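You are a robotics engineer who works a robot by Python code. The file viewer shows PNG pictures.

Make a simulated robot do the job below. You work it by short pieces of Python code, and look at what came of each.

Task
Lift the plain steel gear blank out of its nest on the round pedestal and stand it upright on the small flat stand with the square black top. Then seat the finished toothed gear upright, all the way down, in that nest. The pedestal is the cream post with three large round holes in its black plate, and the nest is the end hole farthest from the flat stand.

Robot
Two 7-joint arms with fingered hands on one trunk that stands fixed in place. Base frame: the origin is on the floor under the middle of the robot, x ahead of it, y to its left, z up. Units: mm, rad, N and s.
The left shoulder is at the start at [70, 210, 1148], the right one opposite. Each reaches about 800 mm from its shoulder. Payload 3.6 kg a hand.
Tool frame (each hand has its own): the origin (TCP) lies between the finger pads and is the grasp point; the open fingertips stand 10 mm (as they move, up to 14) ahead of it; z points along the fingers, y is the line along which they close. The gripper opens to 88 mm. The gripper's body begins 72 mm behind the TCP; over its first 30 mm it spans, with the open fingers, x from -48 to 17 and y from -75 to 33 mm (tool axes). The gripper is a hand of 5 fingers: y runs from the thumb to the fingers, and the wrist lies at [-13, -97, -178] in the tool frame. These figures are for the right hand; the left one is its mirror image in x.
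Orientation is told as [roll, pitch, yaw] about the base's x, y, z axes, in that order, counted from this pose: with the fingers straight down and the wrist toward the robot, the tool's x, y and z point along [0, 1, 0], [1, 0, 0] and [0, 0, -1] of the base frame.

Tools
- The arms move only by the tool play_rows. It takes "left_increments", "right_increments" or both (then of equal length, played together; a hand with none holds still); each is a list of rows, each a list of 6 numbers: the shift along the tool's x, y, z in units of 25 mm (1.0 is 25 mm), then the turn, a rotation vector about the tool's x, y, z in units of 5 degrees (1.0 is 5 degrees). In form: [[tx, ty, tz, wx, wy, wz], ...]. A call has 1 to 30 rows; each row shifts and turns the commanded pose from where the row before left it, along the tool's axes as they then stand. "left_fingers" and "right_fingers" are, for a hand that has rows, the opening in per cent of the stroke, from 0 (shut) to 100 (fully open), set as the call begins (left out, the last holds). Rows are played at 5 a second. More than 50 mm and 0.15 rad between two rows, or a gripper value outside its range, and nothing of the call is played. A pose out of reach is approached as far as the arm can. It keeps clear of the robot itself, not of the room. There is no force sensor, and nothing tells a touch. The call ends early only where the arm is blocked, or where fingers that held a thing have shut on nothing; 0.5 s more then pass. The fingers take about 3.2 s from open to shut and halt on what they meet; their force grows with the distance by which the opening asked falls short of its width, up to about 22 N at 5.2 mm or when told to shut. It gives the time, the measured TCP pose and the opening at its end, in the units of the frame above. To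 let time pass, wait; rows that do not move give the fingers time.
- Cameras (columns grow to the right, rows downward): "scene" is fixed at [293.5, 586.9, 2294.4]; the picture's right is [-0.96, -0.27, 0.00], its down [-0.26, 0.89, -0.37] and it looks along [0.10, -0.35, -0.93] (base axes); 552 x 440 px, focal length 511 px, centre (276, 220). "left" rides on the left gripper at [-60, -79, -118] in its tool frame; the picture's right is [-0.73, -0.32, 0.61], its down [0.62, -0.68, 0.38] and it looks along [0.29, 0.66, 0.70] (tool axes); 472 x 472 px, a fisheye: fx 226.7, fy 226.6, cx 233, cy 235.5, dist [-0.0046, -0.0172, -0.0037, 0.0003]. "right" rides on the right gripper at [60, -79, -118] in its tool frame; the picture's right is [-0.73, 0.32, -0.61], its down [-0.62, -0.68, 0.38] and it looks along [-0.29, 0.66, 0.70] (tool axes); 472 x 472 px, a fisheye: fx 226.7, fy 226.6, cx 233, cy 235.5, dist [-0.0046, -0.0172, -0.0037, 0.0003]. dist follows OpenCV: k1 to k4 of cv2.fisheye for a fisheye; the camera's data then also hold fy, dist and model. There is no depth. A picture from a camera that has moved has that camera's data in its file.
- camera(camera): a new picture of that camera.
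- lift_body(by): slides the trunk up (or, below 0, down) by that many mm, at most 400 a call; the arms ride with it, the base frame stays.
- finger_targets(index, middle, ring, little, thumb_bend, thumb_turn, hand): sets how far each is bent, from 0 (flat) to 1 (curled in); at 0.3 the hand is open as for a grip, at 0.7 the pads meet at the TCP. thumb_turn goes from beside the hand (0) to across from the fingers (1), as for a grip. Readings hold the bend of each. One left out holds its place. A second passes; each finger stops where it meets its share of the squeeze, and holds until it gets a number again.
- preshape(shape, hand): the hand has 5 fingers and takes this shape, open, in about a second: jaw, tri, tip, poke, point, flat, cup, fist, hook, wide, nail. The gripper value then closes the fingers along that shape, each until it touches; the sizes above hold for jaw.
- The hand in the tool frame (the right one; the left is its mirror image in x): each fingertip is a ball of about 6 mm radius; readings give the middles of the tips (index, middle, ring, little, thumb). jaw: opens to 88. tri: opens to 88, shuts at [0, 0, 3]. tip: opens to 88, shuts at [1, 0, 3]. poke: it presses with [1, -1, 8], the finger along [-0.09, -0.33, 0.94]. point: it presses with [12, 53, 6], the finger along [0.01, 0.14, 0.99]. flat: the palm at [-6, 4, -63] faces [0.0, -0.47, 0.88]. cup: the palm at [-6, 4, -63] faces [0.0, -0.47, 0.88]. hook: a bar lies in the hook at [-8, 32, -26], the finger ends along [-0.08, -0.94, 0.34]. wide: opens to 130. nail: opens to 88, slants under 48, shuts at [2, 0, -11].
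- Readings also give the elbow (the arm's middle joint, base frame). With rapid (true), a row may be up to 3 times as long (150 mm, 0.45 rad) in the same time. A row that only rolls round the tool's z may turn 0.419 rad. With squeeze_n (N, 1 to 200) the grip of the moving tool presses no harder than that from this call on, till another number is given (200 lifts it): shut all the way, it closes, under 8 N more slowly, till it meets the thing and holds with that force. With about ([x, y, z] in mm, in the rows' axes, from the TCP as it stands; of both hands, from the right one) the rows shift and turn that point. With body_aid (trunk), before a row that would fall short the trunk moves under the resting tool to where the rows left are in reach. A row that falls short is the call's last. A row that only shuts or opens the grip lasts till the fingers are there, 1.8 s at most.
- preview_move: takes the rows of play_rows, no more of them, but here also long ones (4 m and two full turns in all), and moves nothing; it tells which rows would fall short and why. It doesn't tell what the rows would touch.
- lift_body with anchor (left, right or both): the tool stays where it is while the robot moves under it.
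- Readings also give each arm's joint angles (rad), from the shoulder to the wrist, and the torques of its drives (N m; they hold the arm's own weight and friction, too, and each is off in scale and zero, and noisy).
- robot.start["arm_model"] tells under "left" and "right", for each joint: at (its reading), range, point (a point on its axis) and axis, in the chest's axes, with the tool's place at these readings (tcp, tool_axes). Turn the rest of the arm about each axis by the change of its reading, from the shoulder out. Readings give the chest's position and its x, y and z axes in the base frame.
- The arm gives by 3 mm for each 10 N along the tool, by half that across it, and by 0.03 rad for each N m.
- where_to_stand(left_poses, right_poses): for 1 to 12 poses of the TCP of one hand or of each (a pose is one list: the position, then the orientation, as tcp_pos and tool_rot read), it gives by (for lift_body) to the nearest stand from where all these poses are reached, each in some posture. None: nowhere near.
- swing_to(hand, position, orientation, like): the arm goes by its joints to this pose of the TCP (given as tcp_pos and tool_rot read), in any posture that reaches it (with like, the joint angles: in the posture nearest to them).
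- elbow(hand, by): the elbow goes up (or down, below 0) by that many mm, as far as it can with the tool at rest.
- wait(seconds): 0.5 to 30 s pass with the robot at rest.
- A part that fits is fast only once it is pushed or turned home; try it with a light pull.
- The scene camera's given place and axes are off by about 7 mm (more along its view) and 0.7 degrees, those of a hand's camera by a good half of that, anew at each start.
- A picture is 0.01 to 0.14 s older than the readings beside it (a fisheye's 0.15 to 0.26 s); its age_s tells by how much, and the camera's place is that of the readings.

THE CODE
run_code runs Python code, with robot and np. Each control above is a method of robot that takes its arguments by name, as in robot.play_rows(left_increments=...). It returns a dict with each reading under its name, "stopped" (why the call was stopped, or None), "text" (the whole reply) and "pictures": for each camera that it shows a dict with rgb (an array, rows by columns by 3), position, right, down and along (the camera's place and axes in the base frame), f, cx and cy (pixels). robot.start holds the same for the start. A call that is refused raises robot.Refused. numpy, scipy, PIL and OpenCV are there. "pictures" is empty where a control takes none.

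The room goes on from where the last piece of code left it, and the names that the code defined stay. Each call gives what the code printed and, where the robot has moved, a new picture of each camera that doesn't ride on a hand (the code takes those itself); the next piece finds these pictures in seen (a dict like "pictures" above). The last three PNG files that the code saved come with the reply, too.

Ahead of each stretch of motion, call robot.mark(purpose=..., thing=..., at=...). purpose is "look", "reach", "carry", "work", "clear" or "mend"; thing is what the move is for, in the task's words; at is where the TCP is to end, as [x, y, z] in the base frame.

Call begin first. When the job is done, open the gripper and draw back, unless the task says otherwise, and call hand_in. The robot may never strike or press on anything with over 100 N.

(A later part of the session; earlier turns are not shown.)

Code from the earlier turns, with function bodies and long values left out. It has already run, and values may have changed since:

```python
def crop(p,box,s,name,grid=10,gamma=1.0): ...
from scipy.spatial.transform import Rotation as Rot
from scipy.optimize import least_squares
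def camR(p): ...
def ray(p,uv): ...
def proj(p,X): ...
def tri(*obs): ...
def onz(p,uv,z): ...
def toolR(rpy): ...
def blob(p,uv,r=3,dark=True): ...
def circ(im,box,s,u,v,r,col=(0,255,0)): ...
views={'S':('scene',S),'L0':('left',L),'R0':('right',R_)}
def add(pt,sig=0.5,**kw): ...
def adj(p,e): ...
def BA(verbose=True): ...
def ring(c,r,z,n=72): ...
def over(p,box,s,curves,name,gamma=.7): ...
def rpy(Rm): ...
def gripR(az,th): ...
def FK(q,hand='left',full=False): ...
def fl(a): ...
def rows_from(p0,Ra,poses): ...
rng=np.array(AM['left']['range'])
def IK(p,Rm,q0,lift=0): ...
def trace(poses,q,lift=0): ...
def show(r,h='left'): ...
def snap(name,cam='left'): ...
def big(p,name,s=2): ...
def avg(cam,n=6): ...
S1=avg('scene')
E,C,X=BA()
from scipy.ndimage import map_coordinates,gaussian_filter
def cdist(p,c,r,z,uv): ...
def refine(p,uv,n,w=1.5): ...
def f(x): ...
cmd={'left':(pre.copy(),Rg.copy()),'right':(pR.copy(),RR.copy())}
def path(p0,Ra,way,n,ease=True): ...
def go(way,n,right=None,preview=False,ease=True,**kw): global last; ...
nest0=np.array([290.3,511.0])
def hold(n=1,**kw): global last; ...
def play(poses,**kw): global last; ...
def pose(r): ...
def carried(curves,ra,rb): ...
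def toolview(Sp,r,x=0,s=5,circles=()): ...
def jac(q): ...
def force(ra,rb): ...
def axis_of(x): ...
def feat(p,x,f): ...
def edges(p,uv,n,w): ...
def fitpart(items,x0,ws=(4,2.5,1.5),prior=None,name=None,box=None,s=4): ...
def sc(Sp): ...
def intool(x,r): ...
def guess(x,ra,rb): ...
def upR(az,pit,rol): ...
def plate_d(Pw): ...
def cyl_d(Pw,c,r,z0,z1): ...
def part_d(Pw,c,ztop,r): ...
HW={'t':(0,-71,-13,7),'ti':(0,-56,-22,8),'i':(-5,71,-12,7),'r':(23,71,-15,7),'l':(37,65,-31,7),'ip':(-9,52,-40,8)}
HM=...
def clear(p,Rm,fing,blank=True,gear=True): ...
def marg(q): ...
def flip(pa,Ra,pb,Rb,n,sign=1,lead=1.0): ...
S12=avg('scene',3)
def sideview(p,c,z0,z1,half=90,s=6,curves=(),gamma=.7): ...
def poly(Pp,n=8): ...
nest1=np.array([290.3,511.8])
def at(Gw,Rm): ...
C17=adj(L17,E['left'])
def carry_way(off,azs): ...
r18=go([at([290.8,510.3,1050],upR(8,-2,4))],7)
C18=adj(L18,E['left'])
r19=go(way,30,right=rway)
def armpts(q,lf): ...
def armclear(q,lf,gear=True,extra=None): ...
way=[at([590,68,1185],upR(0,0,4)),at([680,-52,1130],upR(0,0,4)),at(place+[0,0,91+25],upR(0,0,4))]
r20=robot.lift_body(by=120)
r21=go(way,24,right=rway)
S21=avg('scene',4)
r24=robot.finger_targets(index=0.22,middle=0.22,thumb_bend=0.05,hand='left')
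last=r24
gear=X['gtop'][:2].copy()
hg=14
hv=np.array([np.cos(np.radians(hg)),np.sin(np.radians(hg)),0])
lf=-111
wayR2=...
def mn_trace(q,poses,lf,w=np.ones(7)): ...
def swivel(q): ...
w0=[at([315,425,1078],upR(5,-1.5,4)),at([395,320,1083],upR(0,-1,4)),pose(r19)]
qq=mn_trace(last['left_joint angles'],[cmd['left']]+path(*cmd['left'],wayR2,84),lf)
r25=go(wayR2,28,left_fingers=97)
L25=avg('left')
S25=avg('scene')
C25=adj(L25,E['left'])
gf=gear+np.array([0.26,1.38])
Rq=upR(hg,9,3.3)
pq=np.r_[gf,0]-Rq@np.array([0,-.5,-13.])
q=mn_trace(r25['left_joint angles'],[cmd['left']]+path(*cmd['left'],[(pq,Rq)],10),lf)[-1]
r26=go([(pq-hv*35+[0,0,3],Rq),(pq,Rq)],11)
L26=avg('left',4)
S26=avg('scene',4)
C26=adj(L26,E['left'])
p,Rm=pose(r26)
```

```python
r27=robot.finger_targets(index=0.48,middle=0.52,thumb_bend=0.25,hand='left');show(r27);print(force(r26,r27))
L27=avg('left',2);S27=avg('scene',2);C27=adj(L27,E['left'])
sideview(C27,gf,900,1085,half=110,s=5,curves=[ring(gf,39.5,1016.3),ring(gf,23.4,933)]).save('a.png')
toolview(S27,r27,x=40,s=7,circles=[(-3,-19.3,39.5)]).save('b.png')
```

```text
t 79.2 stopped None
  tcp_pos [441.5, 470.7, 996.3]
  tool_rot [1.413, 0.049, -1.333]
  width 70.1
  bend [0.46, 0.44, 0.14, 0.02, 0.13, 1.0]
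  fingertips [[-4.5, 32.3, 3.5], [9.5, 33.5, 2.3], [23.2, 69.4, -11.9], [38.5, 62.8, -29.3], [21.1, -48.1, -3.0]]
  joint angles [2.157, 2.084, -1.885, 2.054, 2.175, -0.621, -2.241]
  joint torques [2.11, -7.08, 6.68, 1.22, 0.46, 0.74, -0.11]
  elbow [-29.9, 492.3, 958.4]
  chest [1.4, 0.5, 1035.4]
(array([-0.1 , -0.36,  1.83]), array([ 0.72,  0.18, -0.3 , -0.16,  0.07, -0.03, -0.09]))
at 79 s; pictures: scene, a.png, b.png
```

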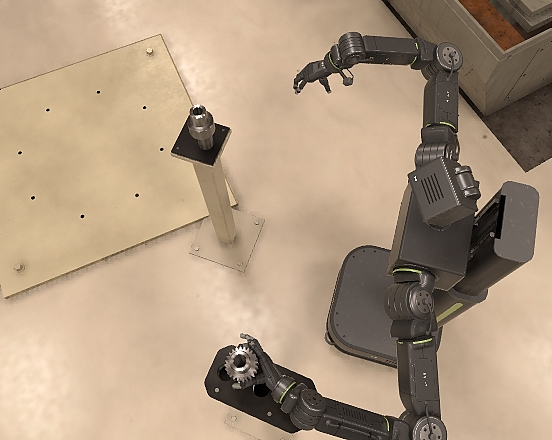

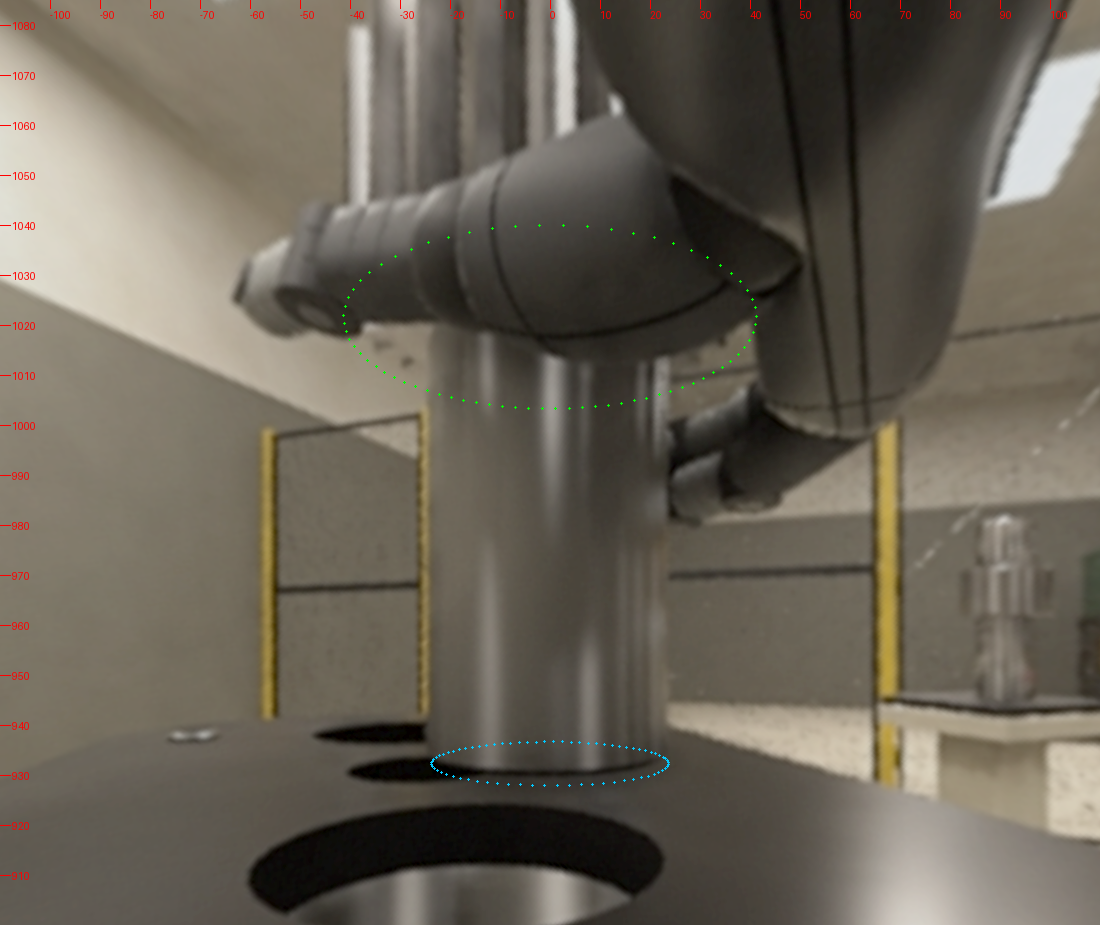

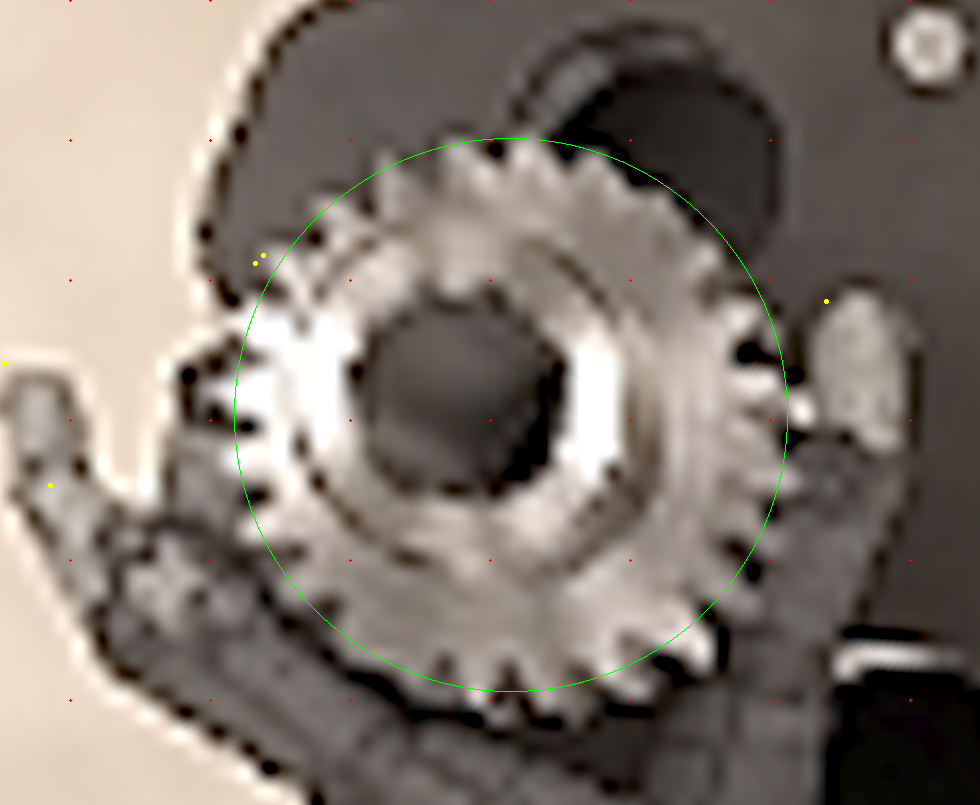

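```python
r28=robot.finger_targets(thumb_turn=0.88,thumb_bend=0.2,hand='left');show(r28);print(force(r26,r28))
L28=avg('left',2);S28=avg('scene',2);C28=adj(L28,E['left'])
sideview(C28,gf,900,1085,half=110,s=5,curves=[ring(gf,39.5,1016.3),ring(gf,23.4,933)]).save('a.png')
toolview(S28,r28,x=40,s=7,circles=[(-3,-19.3,39.5)]).save('b.png')
```

```text
t 80.2 stopped None
  tcp_pos [441.2, 470.8, 997.7]
  tool_rot [1.413, 0.052, -1.334]
  width 74.4
  bend [0.48, 0.52, 0.14, 0.02, 0.22, 0.89]
  fingertips [[-4.8, 30.3, 2.9], [8.4, 26.4, 2.6], [23.2, 69.4, -11.9], [38.5, 62.8, -29.3], [-15.1, -58.8, -1.8]]
  joint angles [2.154, 2.082, -1.881, 2.056, 2.171, -0.621, -2.236]
  joint torques [0.64, -7.47, 6.25, 0.98, 0.26, 0.56, 0.02]
  elbow [-28.7, 490.5, 959.5]
  chest [1.3, 0.1, 1035.4]
(array([ 1.25, -0.13, -0.09]), array([-0.09, -0.26,  0.12, -0.14,  0.01, -0.04, -0.  ]))
at 80 s; pictures: scene, a.png, b.png
```

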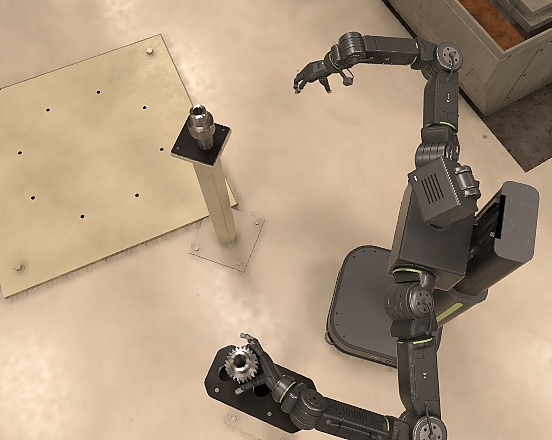

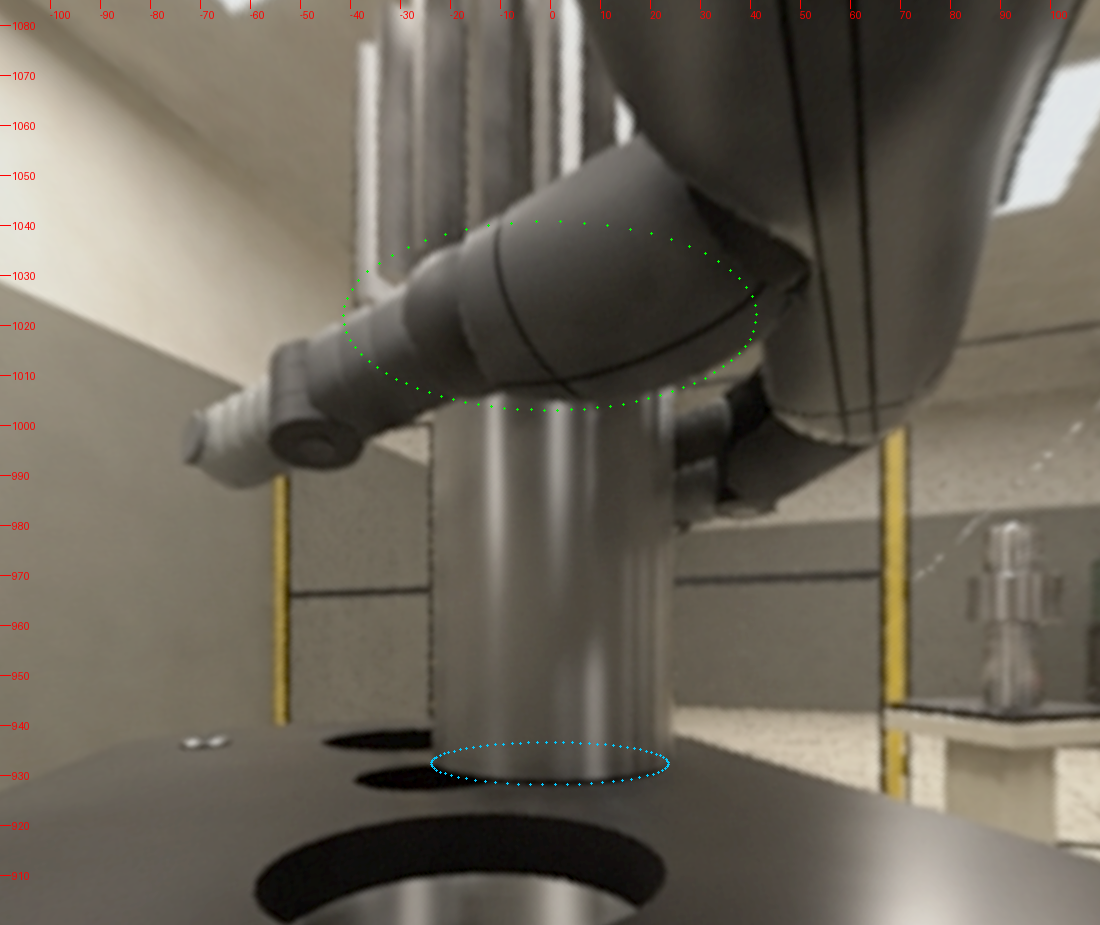

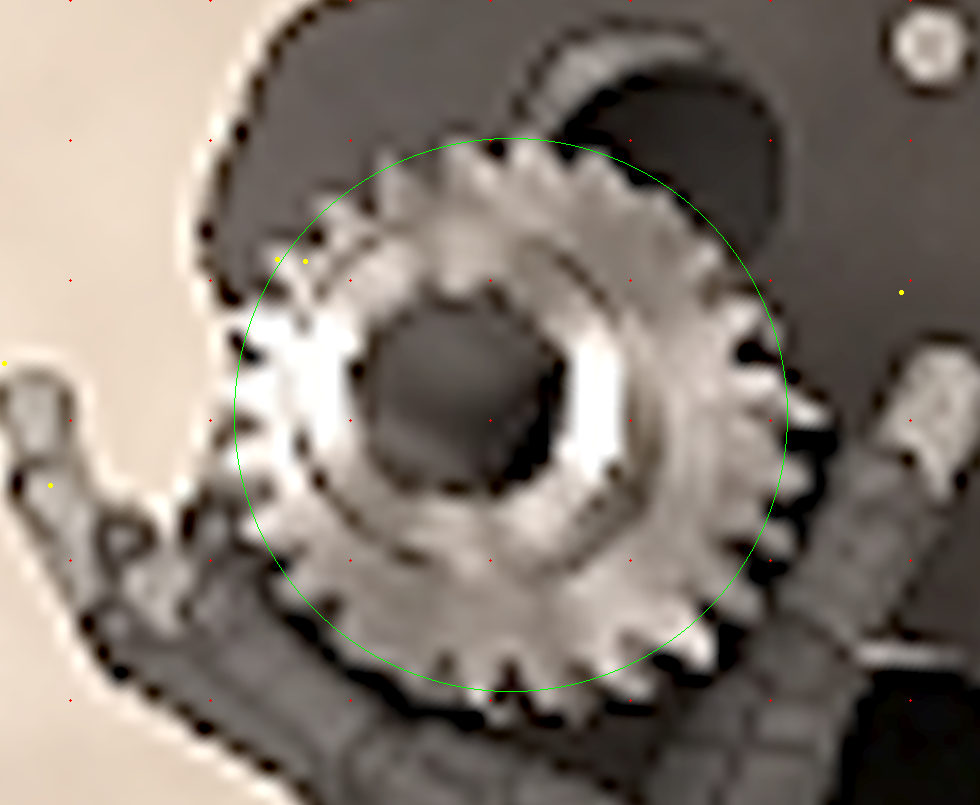

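```python
r29=robot.finger_targets(index=0.50,middle=0.55,thumb_turn=1.0,thumb_bend=0.47,hand='left');show(r29);print(force(r26,r29))
L29=avg('left',2);S29=avg('scene',2);C29=adj(L29,E['left'])
sideview(C29,gf,900,1085,half=110,s=5,curves=[ring(gf,39.5,1016.3),ring(gf,23.4,933)]).save('a.png')
toolview(S29,r29,x=40,s=7,circles=[(-3,-19.3,39.5)]).save('b.png')
```

```text
t 81.2 stopped None
  tcp_pos [441.2, 470.9, 997.6]
  tool_rot [1.413, 0.052, -1.334]
  width 45.9
  bend [0.5, 0.55, 0.14, 0.02, 0.42, 0.99]
  fingertips [[-5.4, 27.7, 2.9], [9.2, 22.2, 2.5], [23.2, 69.4, -11.9], [38.5, 62.8, -29.3], [-0.1, -32.2, 3.3]]
  joint angles [2.154, 2.082, -1.881, 2.056, 2.171, -0.621, -2.236]
  joint torques [1.06, -6.89, 6.22, 0.96, 0.27, 0.52, 0.01]
  elbow [-28.7, 490.5, 959.5]
  chest [1.3, 0.1, 1035.4]
(array([-0.26,  0.1 ,  0.07]), array([ 0.32, -0.05, -0.06, -0.1 ,  0.01, -0.03, -0.02]))
at 81 s; pictures: scene, a.png, b.png
```

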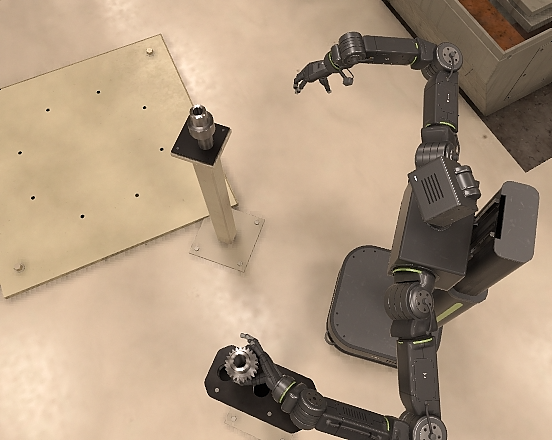

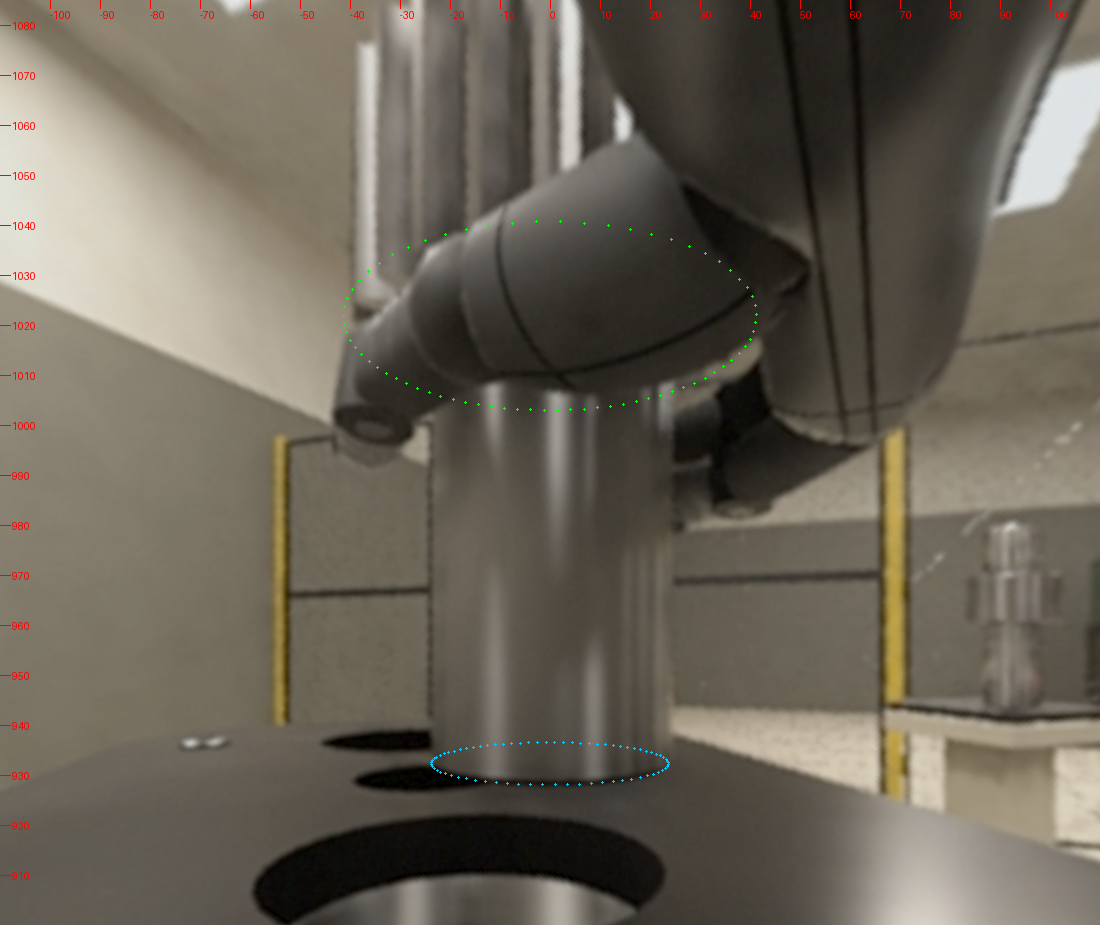

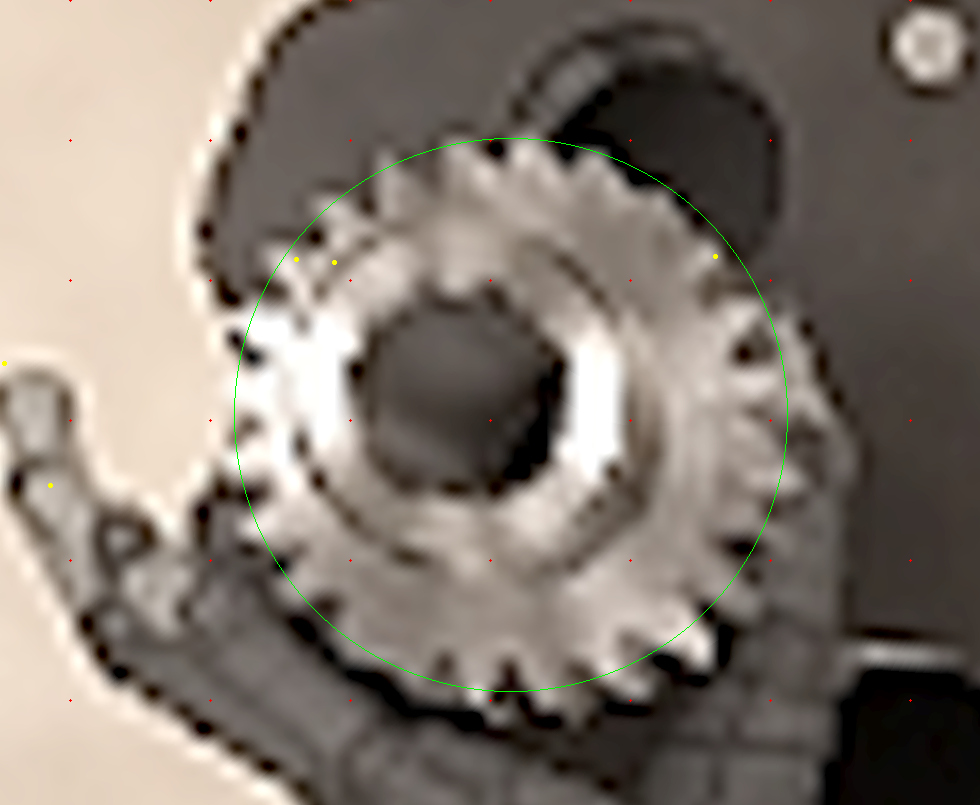

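```python
Rq2=upR(hg,3,6.5)
pq2=np.r_[gf,0]-Rq2@np.array([3,-1.5,-15.5]);pq2[2]=1003.3
p,Rm=pose(r29);pc,Rc=cmd['left'];print(pq2,p-pc,clear(pq2,Rq2,HM,False))
tgt=pq2-(p-pc)*.6
r=go([(tgt,Rq2)],4);print(force(r29,r))
r30=robot.finger_targets(index=0.68,middle=0.68,thumb_bend=0.68,hand='left');show(r30);print(force(r29,r30));last=r30
L30=avg('left',2);S30=avg('scene',2);C30=adj(L30,E['left']);print(C30['position'])
sideview(C30,gf,900,1085,half=110,s=5,curves=[ring(gf,39.5,1016.3),ring(gf,23.4,933)]).save('a.png')
over(sc(S30),(205,320,305,410),9,[ring(gear,13.8,1107.5)],'b.png')
```

```text
[ 441.72  472.32 1003.3 ] [ 2.04 -1.45  1.1 ] plate:cam 2 gear:tm -5 cam-plate -3
t 82.4 stopped None
  tcp_pos [441.4, 470.5, 1004.5]
  tool_rot [1.519, 0.108, -1.33]
  width 45.4
  bend [0.5, 0.55, 0.14, 0.02, 0.48, 0.99]
  fingertips [[-5.4, 27.7, 2.9], [9.2, 22.2, 2.5], [23.2, 69.4, -11.9], [38.5, 62.8, -29.3], [-0.1, -32.2, 3.3]]
  joint angles [2.213, 2.108, -1.93, 2.066, 2.18, -0.599, -2.374]
  joint torques [1.37, -7.14, 5.75, 1.33, 0.23, 0.61, 0.01]
  elbow [-29.6, 486.6, 944.6]
  chest [1.3, 0.1, 1035.4]
   left joints allow a turn about the tool's z of [1.92, -1.396]
  err [ 0.9  -2.69  1.86] [-0.28 -0.12  0.13]
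(array([ 2.39, -0.53, -0.21]), array([ 0.31,  0.36, -0.19,  0.21, -0.04,  0.05,  0.01]))
t 83.6 stopped None
  tcp_pos [440.5, 473.1, 1003.1]
  tool_rot [1.519, 0.101, -1.332]
  width 35.2
  bend [0.48, 0.56, 0.14, 0.02, 0.38, 1.0]
  fingertips [[-7.4, 27.7, 7.3], [11.2, 17.9, 7.8], [23.2, 69.4, -11.9], [38.5, 62.8, -29.3], [3.4, -21.4, 3.5]]
  joint angles [2.22, 2.112, -1.934, 2.061, 2.189, -0.604, -2.381]
  joint torques [1.89, -9.18, 5.84, 3.06, 0.44, 0.43, -0.16]
  elbow [-31.0, 487.4, 945.0]
  chest [1.0, 1.1, 1034.7]
(array([ 5.57, -4.13,  1.09]), array([ 0.25,  0.18, -0.01,  0.27, -0.18, -0.04, -0.13]))
[304.56 529.26 955.53]
at 84 s; pictures: scene, a.png, b.png
```

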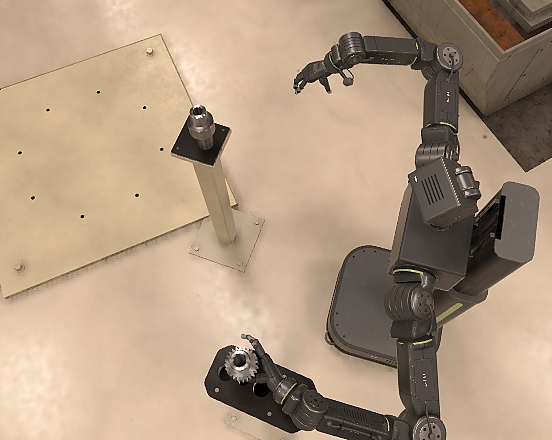

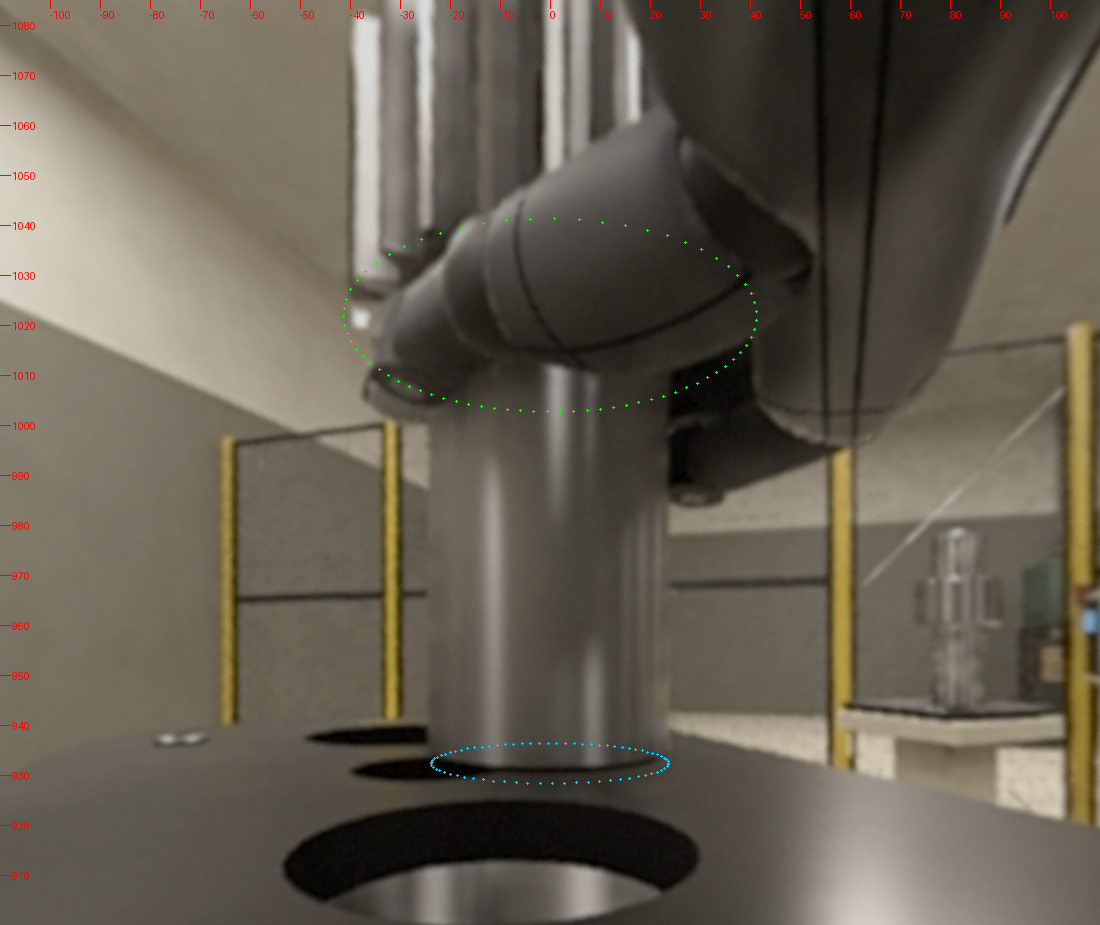

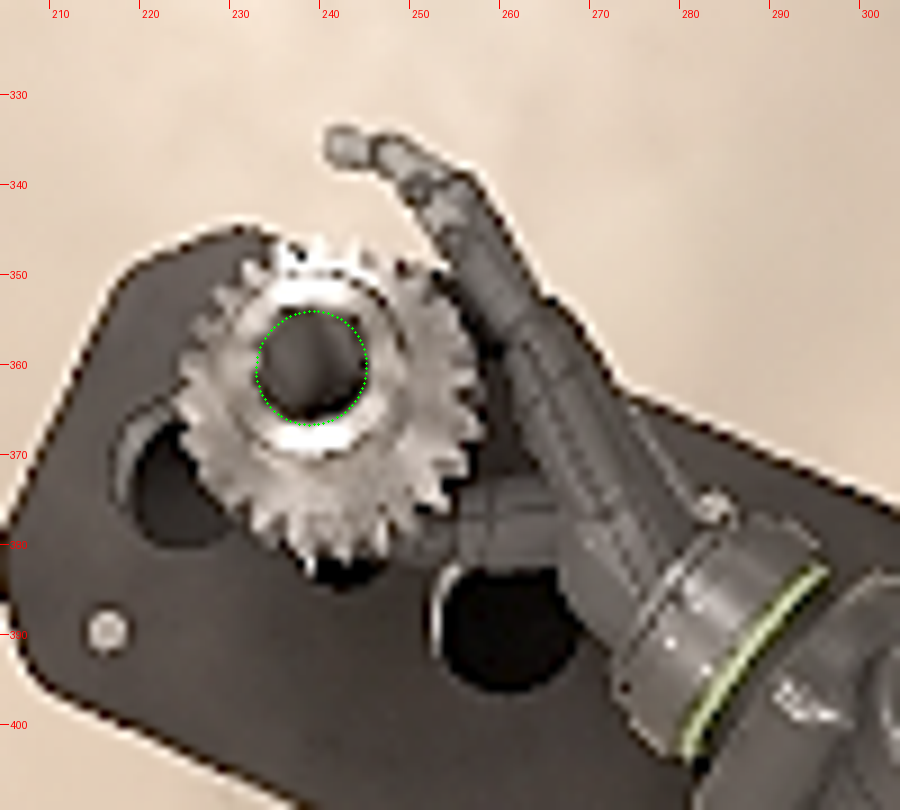

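```python
G=np.array([12,1,-17.])
pc,Rc=cmd['left'];G0=pc+Rc@G
robot.mark(purpose='carry',thing='finished toothed gear',at=fl(at([*nest1,969],upR(8,0,8))[0]))
r31=go([at(G0+[0,0,12],upR(hg,1,8)),at(G0+[0,0,25],upR(hg,-.5,9))],7);print(force(r29,r31))
L31=avg('left',4);S31=avg('scene',4);C31=adj(L31,E['left']);print(C31['position'])
p,Rm=pose(r31);Gw=p+Rm@G;print(Gw)
sideview(C31,Gw,900,1085,half=110,s=5,curves=[ring(Gw,39.5,Gw[2]),ring(Gw,23.4,Gw[2]-84)]).save('a.png')
over(sc(S31),(205,320,305,410),9,[ring(Gw,13.8,Gw[2]+90),ring(Gw,39.5,Gw[2]+43)],'b.png')
```

```text
t 86.1 stopped None
  tcp_pos [443.6, 473.1, 1029.4]
  tool_rot [1.587, 0.15, -1.325]
  width 35.7
  bend [0.45, 0.55, 0.14, 0.02, 0.39, 1.0]
  fingertips [[-8.7, 31.3, 5.8], [8.8, 18.9, 7.8], [23.2, 69.4, -11.9], [38.5, 62.8, -29.3], [0.0, -19.2, 4.3]]
  joint angles [2.224, 2.096, -1.873, 2.079, 2.157, -0.602, -2.375]
  joint torques [9.82, -11.34, 16.69, 2.69, 1.57, 4.74, -0.43]
  elbow [-25.4, 493.5, 948.7]
  chest [2.8, 1.9, 1034.5]
   left joints allow a turn about the tool's z of [1.92, -1.396]
  err [ 2.5  -0.77  0.62] [-0.29 -0.5  -0.06]
(array([ 2.04, -0.51, 25.29]), array([-0.58,  0.11, -0.01,  0.01,  0.19,  0.2 ,  0.35]))
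[309.93 530.67 978.02]
[ 427.59  466.26 1040.84]
at 86 s; pictures: scene, a.png, b.png
```

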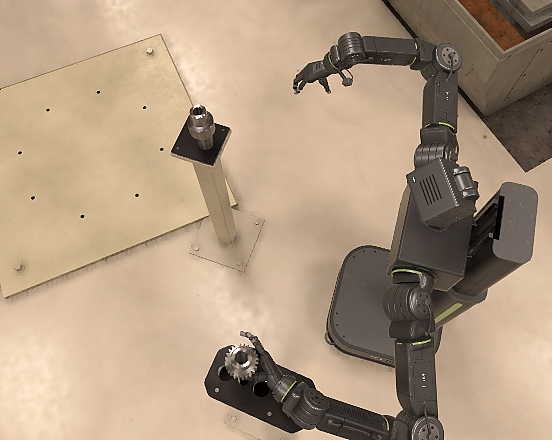

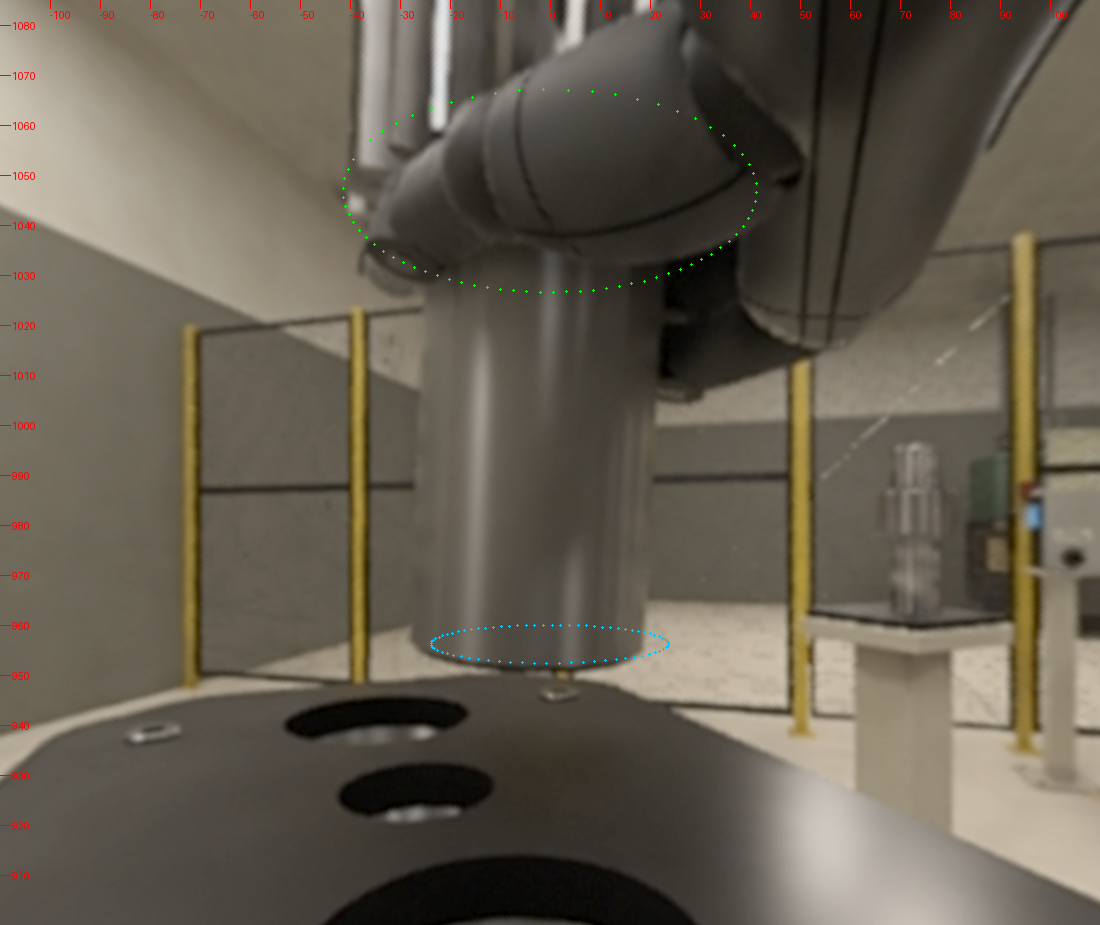

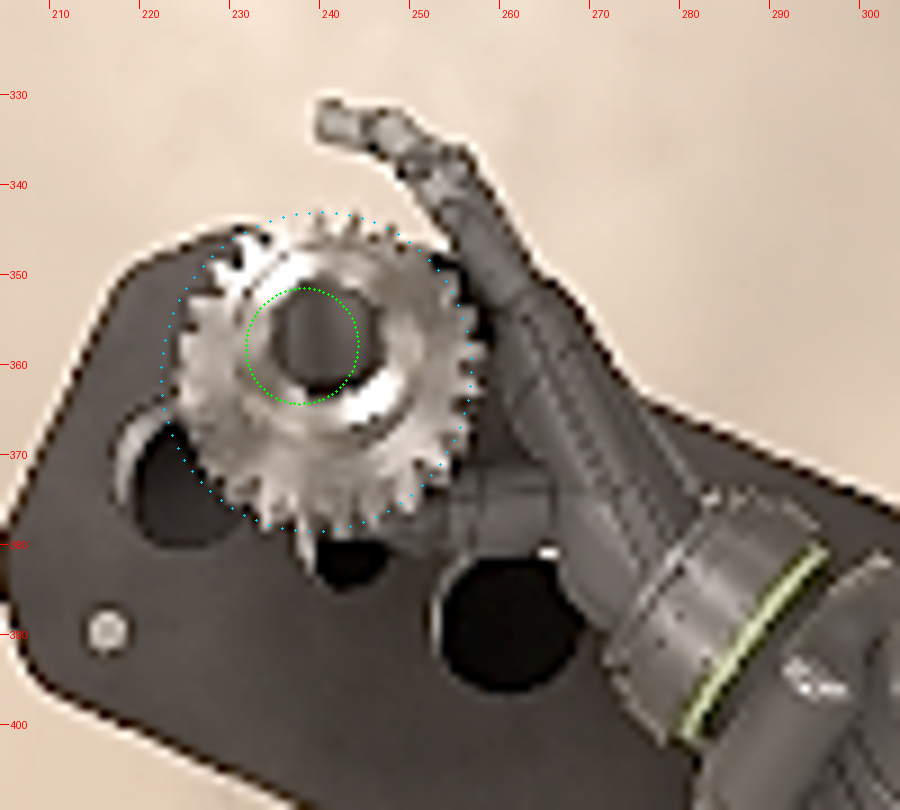

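```python
def shaft(p,c,z0,z1,a0=0.,slope=0.,r=23.4,w=2.2):
    c=np.r_[c[:2],0];o=p['position']*[1,1,0];v=c-o;D=np.linalg.norm(v);v/=D;e=np.array([v[1],-v[0],0])
    zs=np.linspace(z0,z1,24);gI=[gaussian_filter(p['rgb'][...,k].astype(float),.4) for k in range(3)];fits=[]
    for sg in(-1,1):
        s=np.arange(-w,w+.01,.05);aa=a0+sg*r*1.016+slope*(zs[:,None]-z0)+s[None]
        def I(a):
            uv=proj(p,c+a.reshape(-1,1)*e+np.repeat(zs,len(s))[:,None]*[0,0,1]);return np.array([map_coordinates(k,uv[:,::-1].T,order=3).reshape(a.shape) for k in gI])
        Gd=np.linalg.norm(I(aa+.35)-I(aa-.35),axis=0);i=Gd.argmax(1);a=aa[np.arange(len(zs)),i];wt=np.minimum(Gd.max(1),15)/15*((i>0)&(i<len(s)-1))
        fits.append((a,wt))
    so=least_squares(lambda x:np.r_[(fits[0][0]-(x[0]-x[2]+x[1]*(zs-z0)))*fits[0][1],(fits[1][0]-(x[0]+x[2]+x[1]*(zs-z0)))*fits[1][1]],[a0,slope,r],loss='cauchy',f_scale=.2)
    a,sl,hw=so.x;am=a+sl*(z1-z0)/2
    t1,t2=np.arctan((am-hw)/D),np.arctan((am+hw)/D);d=r/np.sin((t2-t1)/2);tm=(t1+t2)/2
    ctr=o+d*(np.cos(tm)*v+np.sin(tm)*e)+[0,0,(z0+z1)/2]
    print('lat@z0 %.2f slope %.2f deg halfw %.2f dist %.1f (D %.1f)'%(a,np.degrees(sl),hw,d,D),ctr,'rms %.2f'%np.sqrt(np.mean(so.fun**2)))
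    return ctr,sl,e,v
def bore(Sp,c,z,r=13.8):
    x,_=fitpart([(sc(Sp),[('c',r,0,0,350,36)],.4)],[c[0],c[1],z,0,0],prior=[20,20,.01,1e-4,1e-4]);return x[:3]
shaft(C25,gf,945,1005);shaft(C26,gf,945,1000,-1);shaft(C29,gf,945,1000,.5);shaft(C30,gf,945,1000,-.5)
c31,sl,e_,v_=shaft(C31,Gw,962,1022,-4,.038)
bore(S25,gear,1107.5);bore(S30,gear,1107.5);t31=bore(S31,Gw[:2]+[-5,-3],1130)
print('nest, scene');bore(S25,nest0,933,25);bore(S21,nest0,933,25)
print('blank seated, scene');bore(S12,nest0,1062);bore(S1,nest0,1062)
print('nest, L18');fitpart([(C18,[('c',25,0,60,300,40)],.5)],[291,513,935,0,0],prior=[20,20,20,1e-4,1e-4],ws=(3,2,1.5),name='a.png',box=(260,130,400,270),s=6)
shaft(C17,nest0,953,978,-3)
```

```text
lat@z0 -0.09 slope -0.08 deg halfw 23.97 dist 197.8 (D 201.2) [423.24 470.47 975.  ] rms 0.59
lat@z0 -1.46 slope -0.19 deg halfw 24.27 dist 133.8 (D 136.6) [424.55 472.19 972.5 ] rms 0.36
lat@z0 -0.14 slope 0.14 deg halfw 24.54 dist 131.5 (D 135.8) [422.7  471.39 972.5 ] rms 0.54
lat@z0 -0.35 slope -0.06 deg halfw 24.04 dist 134.2 (D 135.8) [425.33 470.75 972.5 ] rms 0.37
lat@z0 -4.84 slope 3.09 deg halfw 23.69 dist 134.6 (D 134.1) [429.51 468.79 992.  ] rms 0.30
pos [ 425.65  468.67 1107.5 ] tilt deg [-0.  0.] res [-0.4]
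pos [ 426.06  467.29 1107.5 ] tilt deg [-0.  0.] res [-0.4]
pos [ 422.33  462.89 1130.  ] tilt deg [-0.  0.] res [-0.3]
nest, scene
pos [289.73 511.17 933.  ] tilt deg [ 0. -0.] res [0.4]
pos [290.65 511.43 933.  ] tilt deg [-0. -0.] res [0.5]
blank seated, scene
pos [ 289.91  511.51 1062.  ] tilt deg [0. 0.] res [-0.3]
pos [ 289.64  511.08 1062.  ] tilt deg [-0.  0.] res [-0.4]
nest, L18
pos [291.61 512.27 935.42] tilt deg [0. 0.] res [0.0]
lat@z0 -2.83 slope 0.81 deg halfw 23.83 dist 127.5 (D 127.6) [291.67 513.17 965.5 ] rms 0.85
at 86 s; pictures: a.png
```

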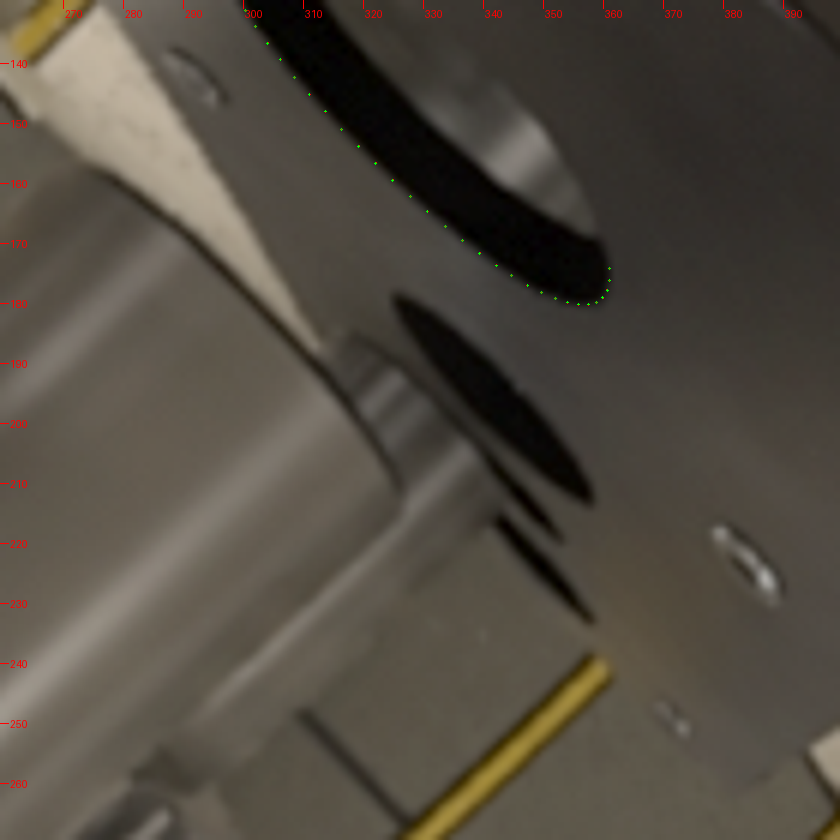

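```python
p,Rm=pose(r31);pc,Rc=cmd['left']
ax=np.array([-.064,-.025,1]);ax/=np.linalg.norm(ax)
Bt=Rm.T@(c31+ax*(955.5-992)-p);At=Rm.T@ax;print(Bt,At)
offp=p-pc;offR=Rc.T@Rm
for hn in [0,4,8]:
    Rn=upR(hn,3.3,8.5);Rmn=Rn@offR;print(hn,np.degrees(Rmn@At)[:2])
    pn=np.array([289.5,513.5,934+10])-Rmn@Bt-offp
    h_=np.array([np.cos(np.radians(hn)),np.sin(np.radians(hn)),0])
    poses=[((pc+pn)/2+[0,0,9],upR((hn+hg)/2,2,8.7)),(pn,Rn),(pn-[0,0,65],Rn),(pn-[0,0,62]-h_*32,Rn),(pn-h_*45+[0,0,90],Rn)]
    qq=mn_trace(r31['left_joint angles'],[cmd['left']]+path(pc,Rc,poses,40,False),lf)
    print(pn,[round(marg(q),2) for q in qq[::3]],armclear(qq[22],lf,False))
    print(robot.preview_move(left_increments=rows_from(pc,Rc,poses))['text'].split('\n')[0])
```

```text
[-72.71  11.46 -13.42] [ 0.99 -0.14 -0.05]
0 [-0.1 -0. ]
[ 304.1   515.36 1016.21] [0.44, 0.39, 0.34, 0.3, 0.14, 0.08, 0.09, 0.08, 0.01, 0.0, 0.0, 0.0, 0.0, 0.0] ARM plate 96 post 184 stand 655 elb [-86. 429. 884.]
every row is in reach
4 [-0.1  -0.01]
[ 303.98  516.55 1016.21] [0.44, 0.39, 0.33, 0.27, 0.19, 0.15, 0.13, 0.09, 0.03, 0.03, 0.05, 0.07, 0.07, 0.06] ARM plate 101 post 188 stand 655 elb [-96. 419. 880.]
every row is in reach
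8 [-0.1  -0.02]
[ 303.78  517.73 1016.21] [0.44, 0.38, 0.32, 0.25, 0.19, 0.15, 0.09, 0.06, 0.0, 0.0, 0.01, 0.06, 0.13, 0.13] ARM plate 105 post 190 stand 655 elb [-104.  410.  877.]
every row is in reach
at 86 s; pictures: scene
```

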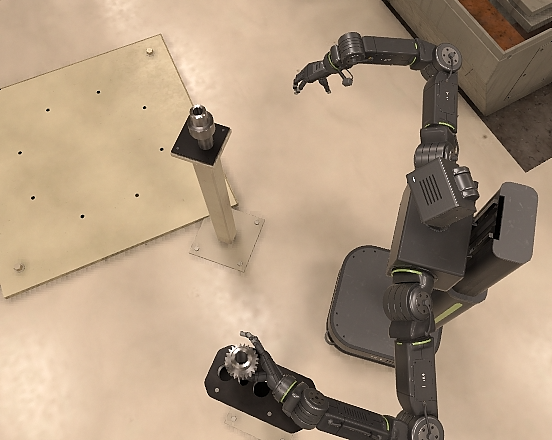

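```python
hn=4;Rn=upR(hn,3.3,8.5);Rmn=Rn@offR
pn=np.array([289.5,513.5,934+10])-Rmn@Bt-offp
r32=go([((pc*.6+pn*.4)+[0,0,7],upR(10,1.5,8.8)),((pc*.12+pn*.88)+[0,0,5],upR(5,3,8.5)),(pn,Rn)],13)
def align(r):
    Lp=avg('left',6);Sp=avg('scene',6);Cp=adj(Lp,E['left']);p,Rm=pose(r);b=p+Rm@Bt;print('pred bottom',b,'cam',Cp['position'])
    c,sl,e,v=shaft(Cp,b,b[2]+7,b[2]+65);t=bore(Sp,b[:2]+[1.6,-3],b[2]+174)
    x,_=fitpart([(Cp,[('c',25,0,60,300,40)],.5)],[291,513,935,0,0],prior=[20,20,20,1e-4,1e-4],ws=(4,2,1.5))
    print('shaft-nest lateral',(c-x[:3])@e-sl*36,'depth',(c-x[:3])@v,'e',e,'v',v)
    sideview(Cp,b,905,1030,half=70,s=8,curves=[ring(b,23.4,b[2]),ring(x,25,x[2])],gamma=.6).save('a.png')
    over(sc(Sp),(255,360,335,440),10,[ring(nest0,13.8,b[2]+174),ring(nest0,39.5,b[2]+127)],'b.png')
    return Lp,Sp
L32,S32=align(r32)
```

```text
t 89.1 stopped None
  tcp_pos [305.5, 516.4, 1015.1]
  tool_rot [1.524, 0.144, -1.51]
  width 35.5
  bend [0.45, 0.55, 0.14, 0.02, 0.39, 1.0]
  fingertips [[-8.7, 31.3, 5.8], [8.8, 18.9, 7.8], [23.2, 69.4, -11.9], [38.5, 62.8, -29.3], [0.0, -19.2, 4.3]]
  joint angles [2.269, 2.375, -1.632, 1.932, 2.421, -1.255, -2.58]
  joint torques [2.74, -14.02, 13.31, 2.95, 4.2, 3.58, -0.44]
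  elbow [-83.9, 443.5, 906.6]
  chest [2.2, 2.7, 1035.7]
   left joints allow a turn about the tool's z of [1.047, -0.873]
  err [ 1.52 -0.15 -1.11] [-0.2  -0.66 -0.12]
pred bottom [288.79 514.37 942.2 ] cam [182.15 597.33 970.65]
lat@z0 -0.39 slope 0.12 deg halfw 24.70 dist 130.1 (D 135.1) [285.03 517.68 978.2 ] rms 0.73
pos [ 290.26  510.31 1116.2 ] tilt deg [-0.  0.] res [-0.2]
pos [291.34 512.79 932.06] tilt deg [ 0. -0.] res [0.1]
shaft-nest lateral -0.05649255328774226 depth -7.981604734137318 e [-0.61 -0.79  0.  ] v [ 0.79 -0.61  0.  ]
at 89 s; pictures: scene, a.png, b.png
```

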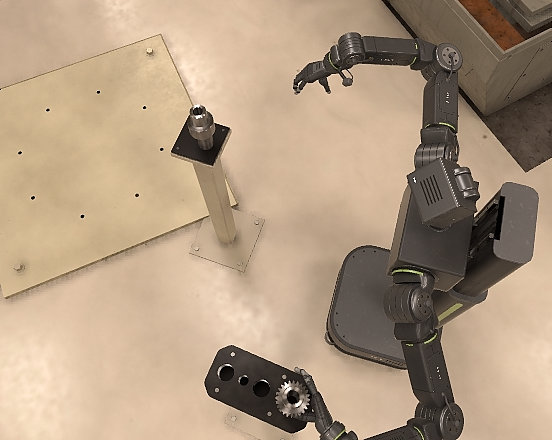

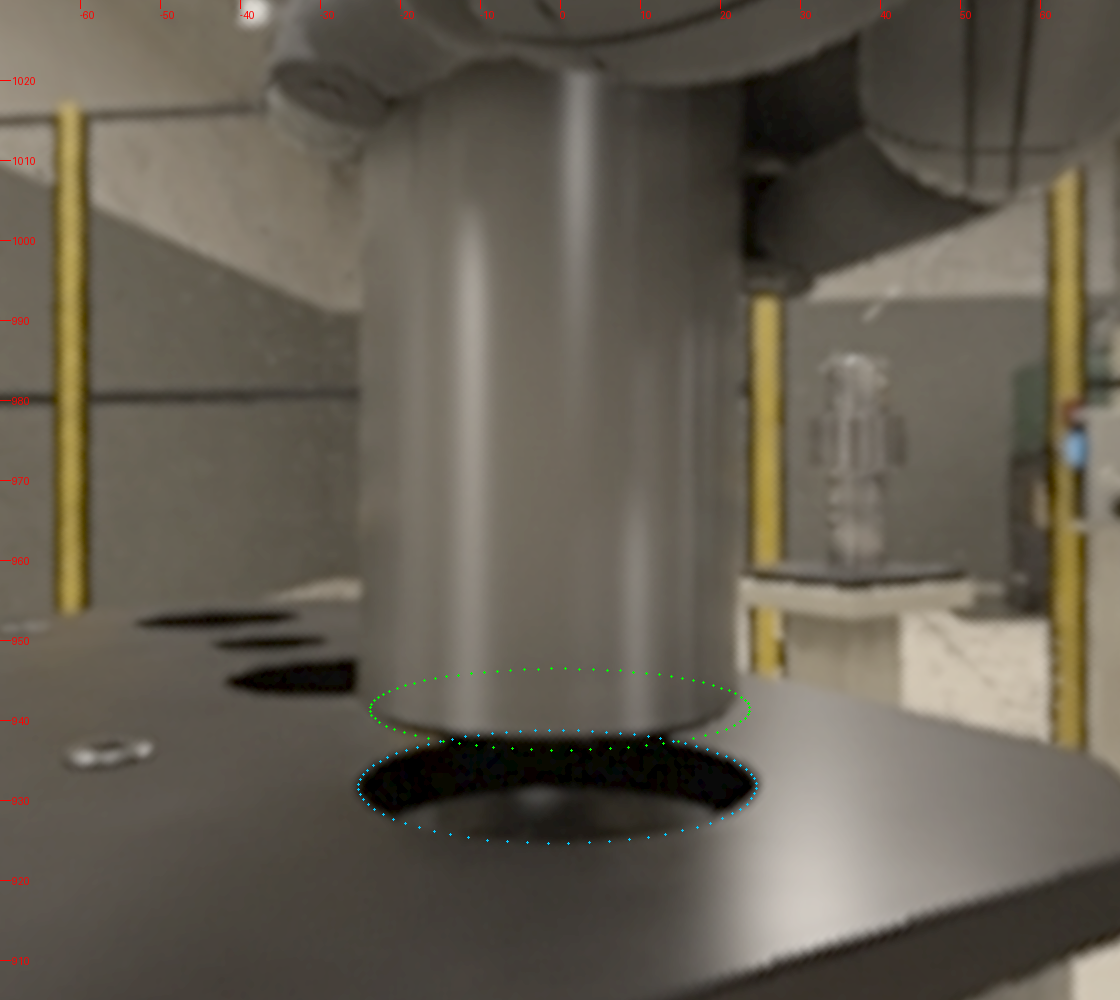

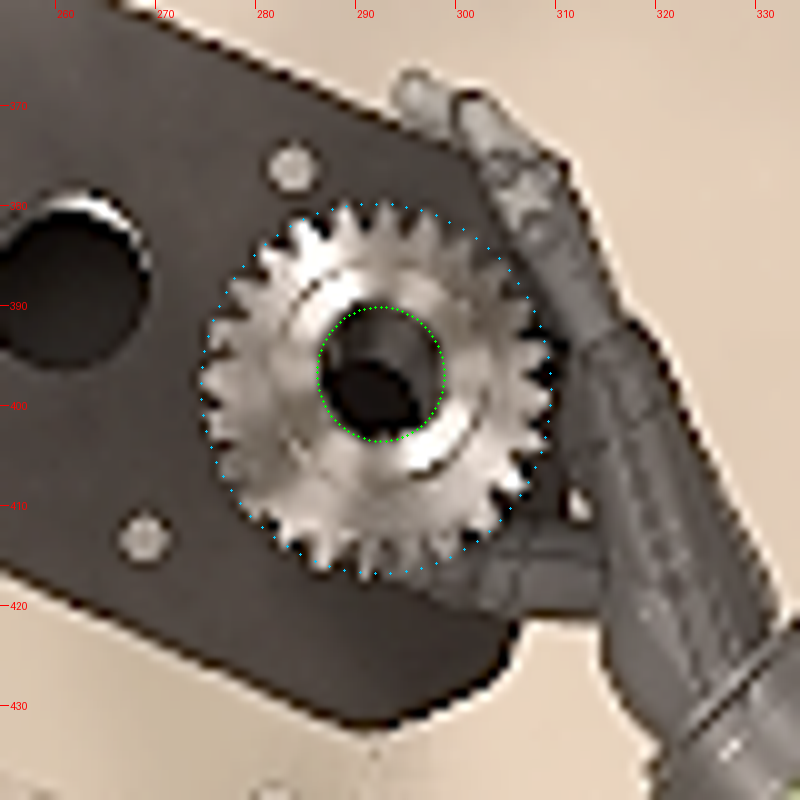

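```python
pc,Rc=cmd['left'];d=np.array([-.5,-1.3,0])
r33=play([(pc+d*.7-[0,0,2],Rc),(pc+d-[0,0,5],Rc),(pc+d-[0,0,9],Rc),(pc+d-[0,0,13],Rc),(pc+d-[0,0,17],Rc),(pc+d-[0,0,19],Rc)]);print(force(r32,r33))
L33=avg('left',3);S33=avg('scene',3);C33=adj(L33,E['left']);p,Rm=pose(r33);b=p+Rm@Bt;print(b)
sideview(C33,b,905,1030,half=70,s=8,gamma=.6).save('a.png');bore(S33,nest0,b[2]+174)
over(sc(S33),(255,360,335,440),10,[ring(nest0,13.8,b[2]+174),ring(nest0,39.5,b[2]+127)],'b.png')
```

```text
t 90.8 stopped None
  tcp_pos [304.1, 513.1, 1004.5]
  tool_rot [1.511, 0.131, -1.512]
  width 36.2
  bend [0.46, 0.57, 0.14, 0.02, 0.38, 1.0]
  fingertips [[-7.7, 30.2, 6.0], [11.6, 17.0, 7.1], [23.2, 69.4, -11.9], [38.5, 62.8, -29.3], [2.3, -20.7, 3.9]]
  joint angles [2.271, 2.391, -1.665, 1.929, 2.417, -1.255, -2.595]
  joint torques [-3.98, -8.21, 3.98, 3.05, 0.34, -0.9, -0.03]
  elbow [-85.0, 438.7, 901.6]
  chest [1.3, 0.6, 1036.2]
   left joints allow a turn about the tool's z of [1.047, -0.873]
  err [ 0.62 -2.15  7.29] [-0.98  0.03 -0.13]
(array([ -2.95,  -4.4 , -29.26]), array([ 0.2 ,  0.11,  0.48,  0.64, -0.33, -0.17, -0.53]))
[286.51 510.07 931.84]
pos [ 290.33  511.84 1105.84] tilt deg [-0.  0.] res [-0.3]
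at 91 s; pictures: scene, a.png, b.png
```

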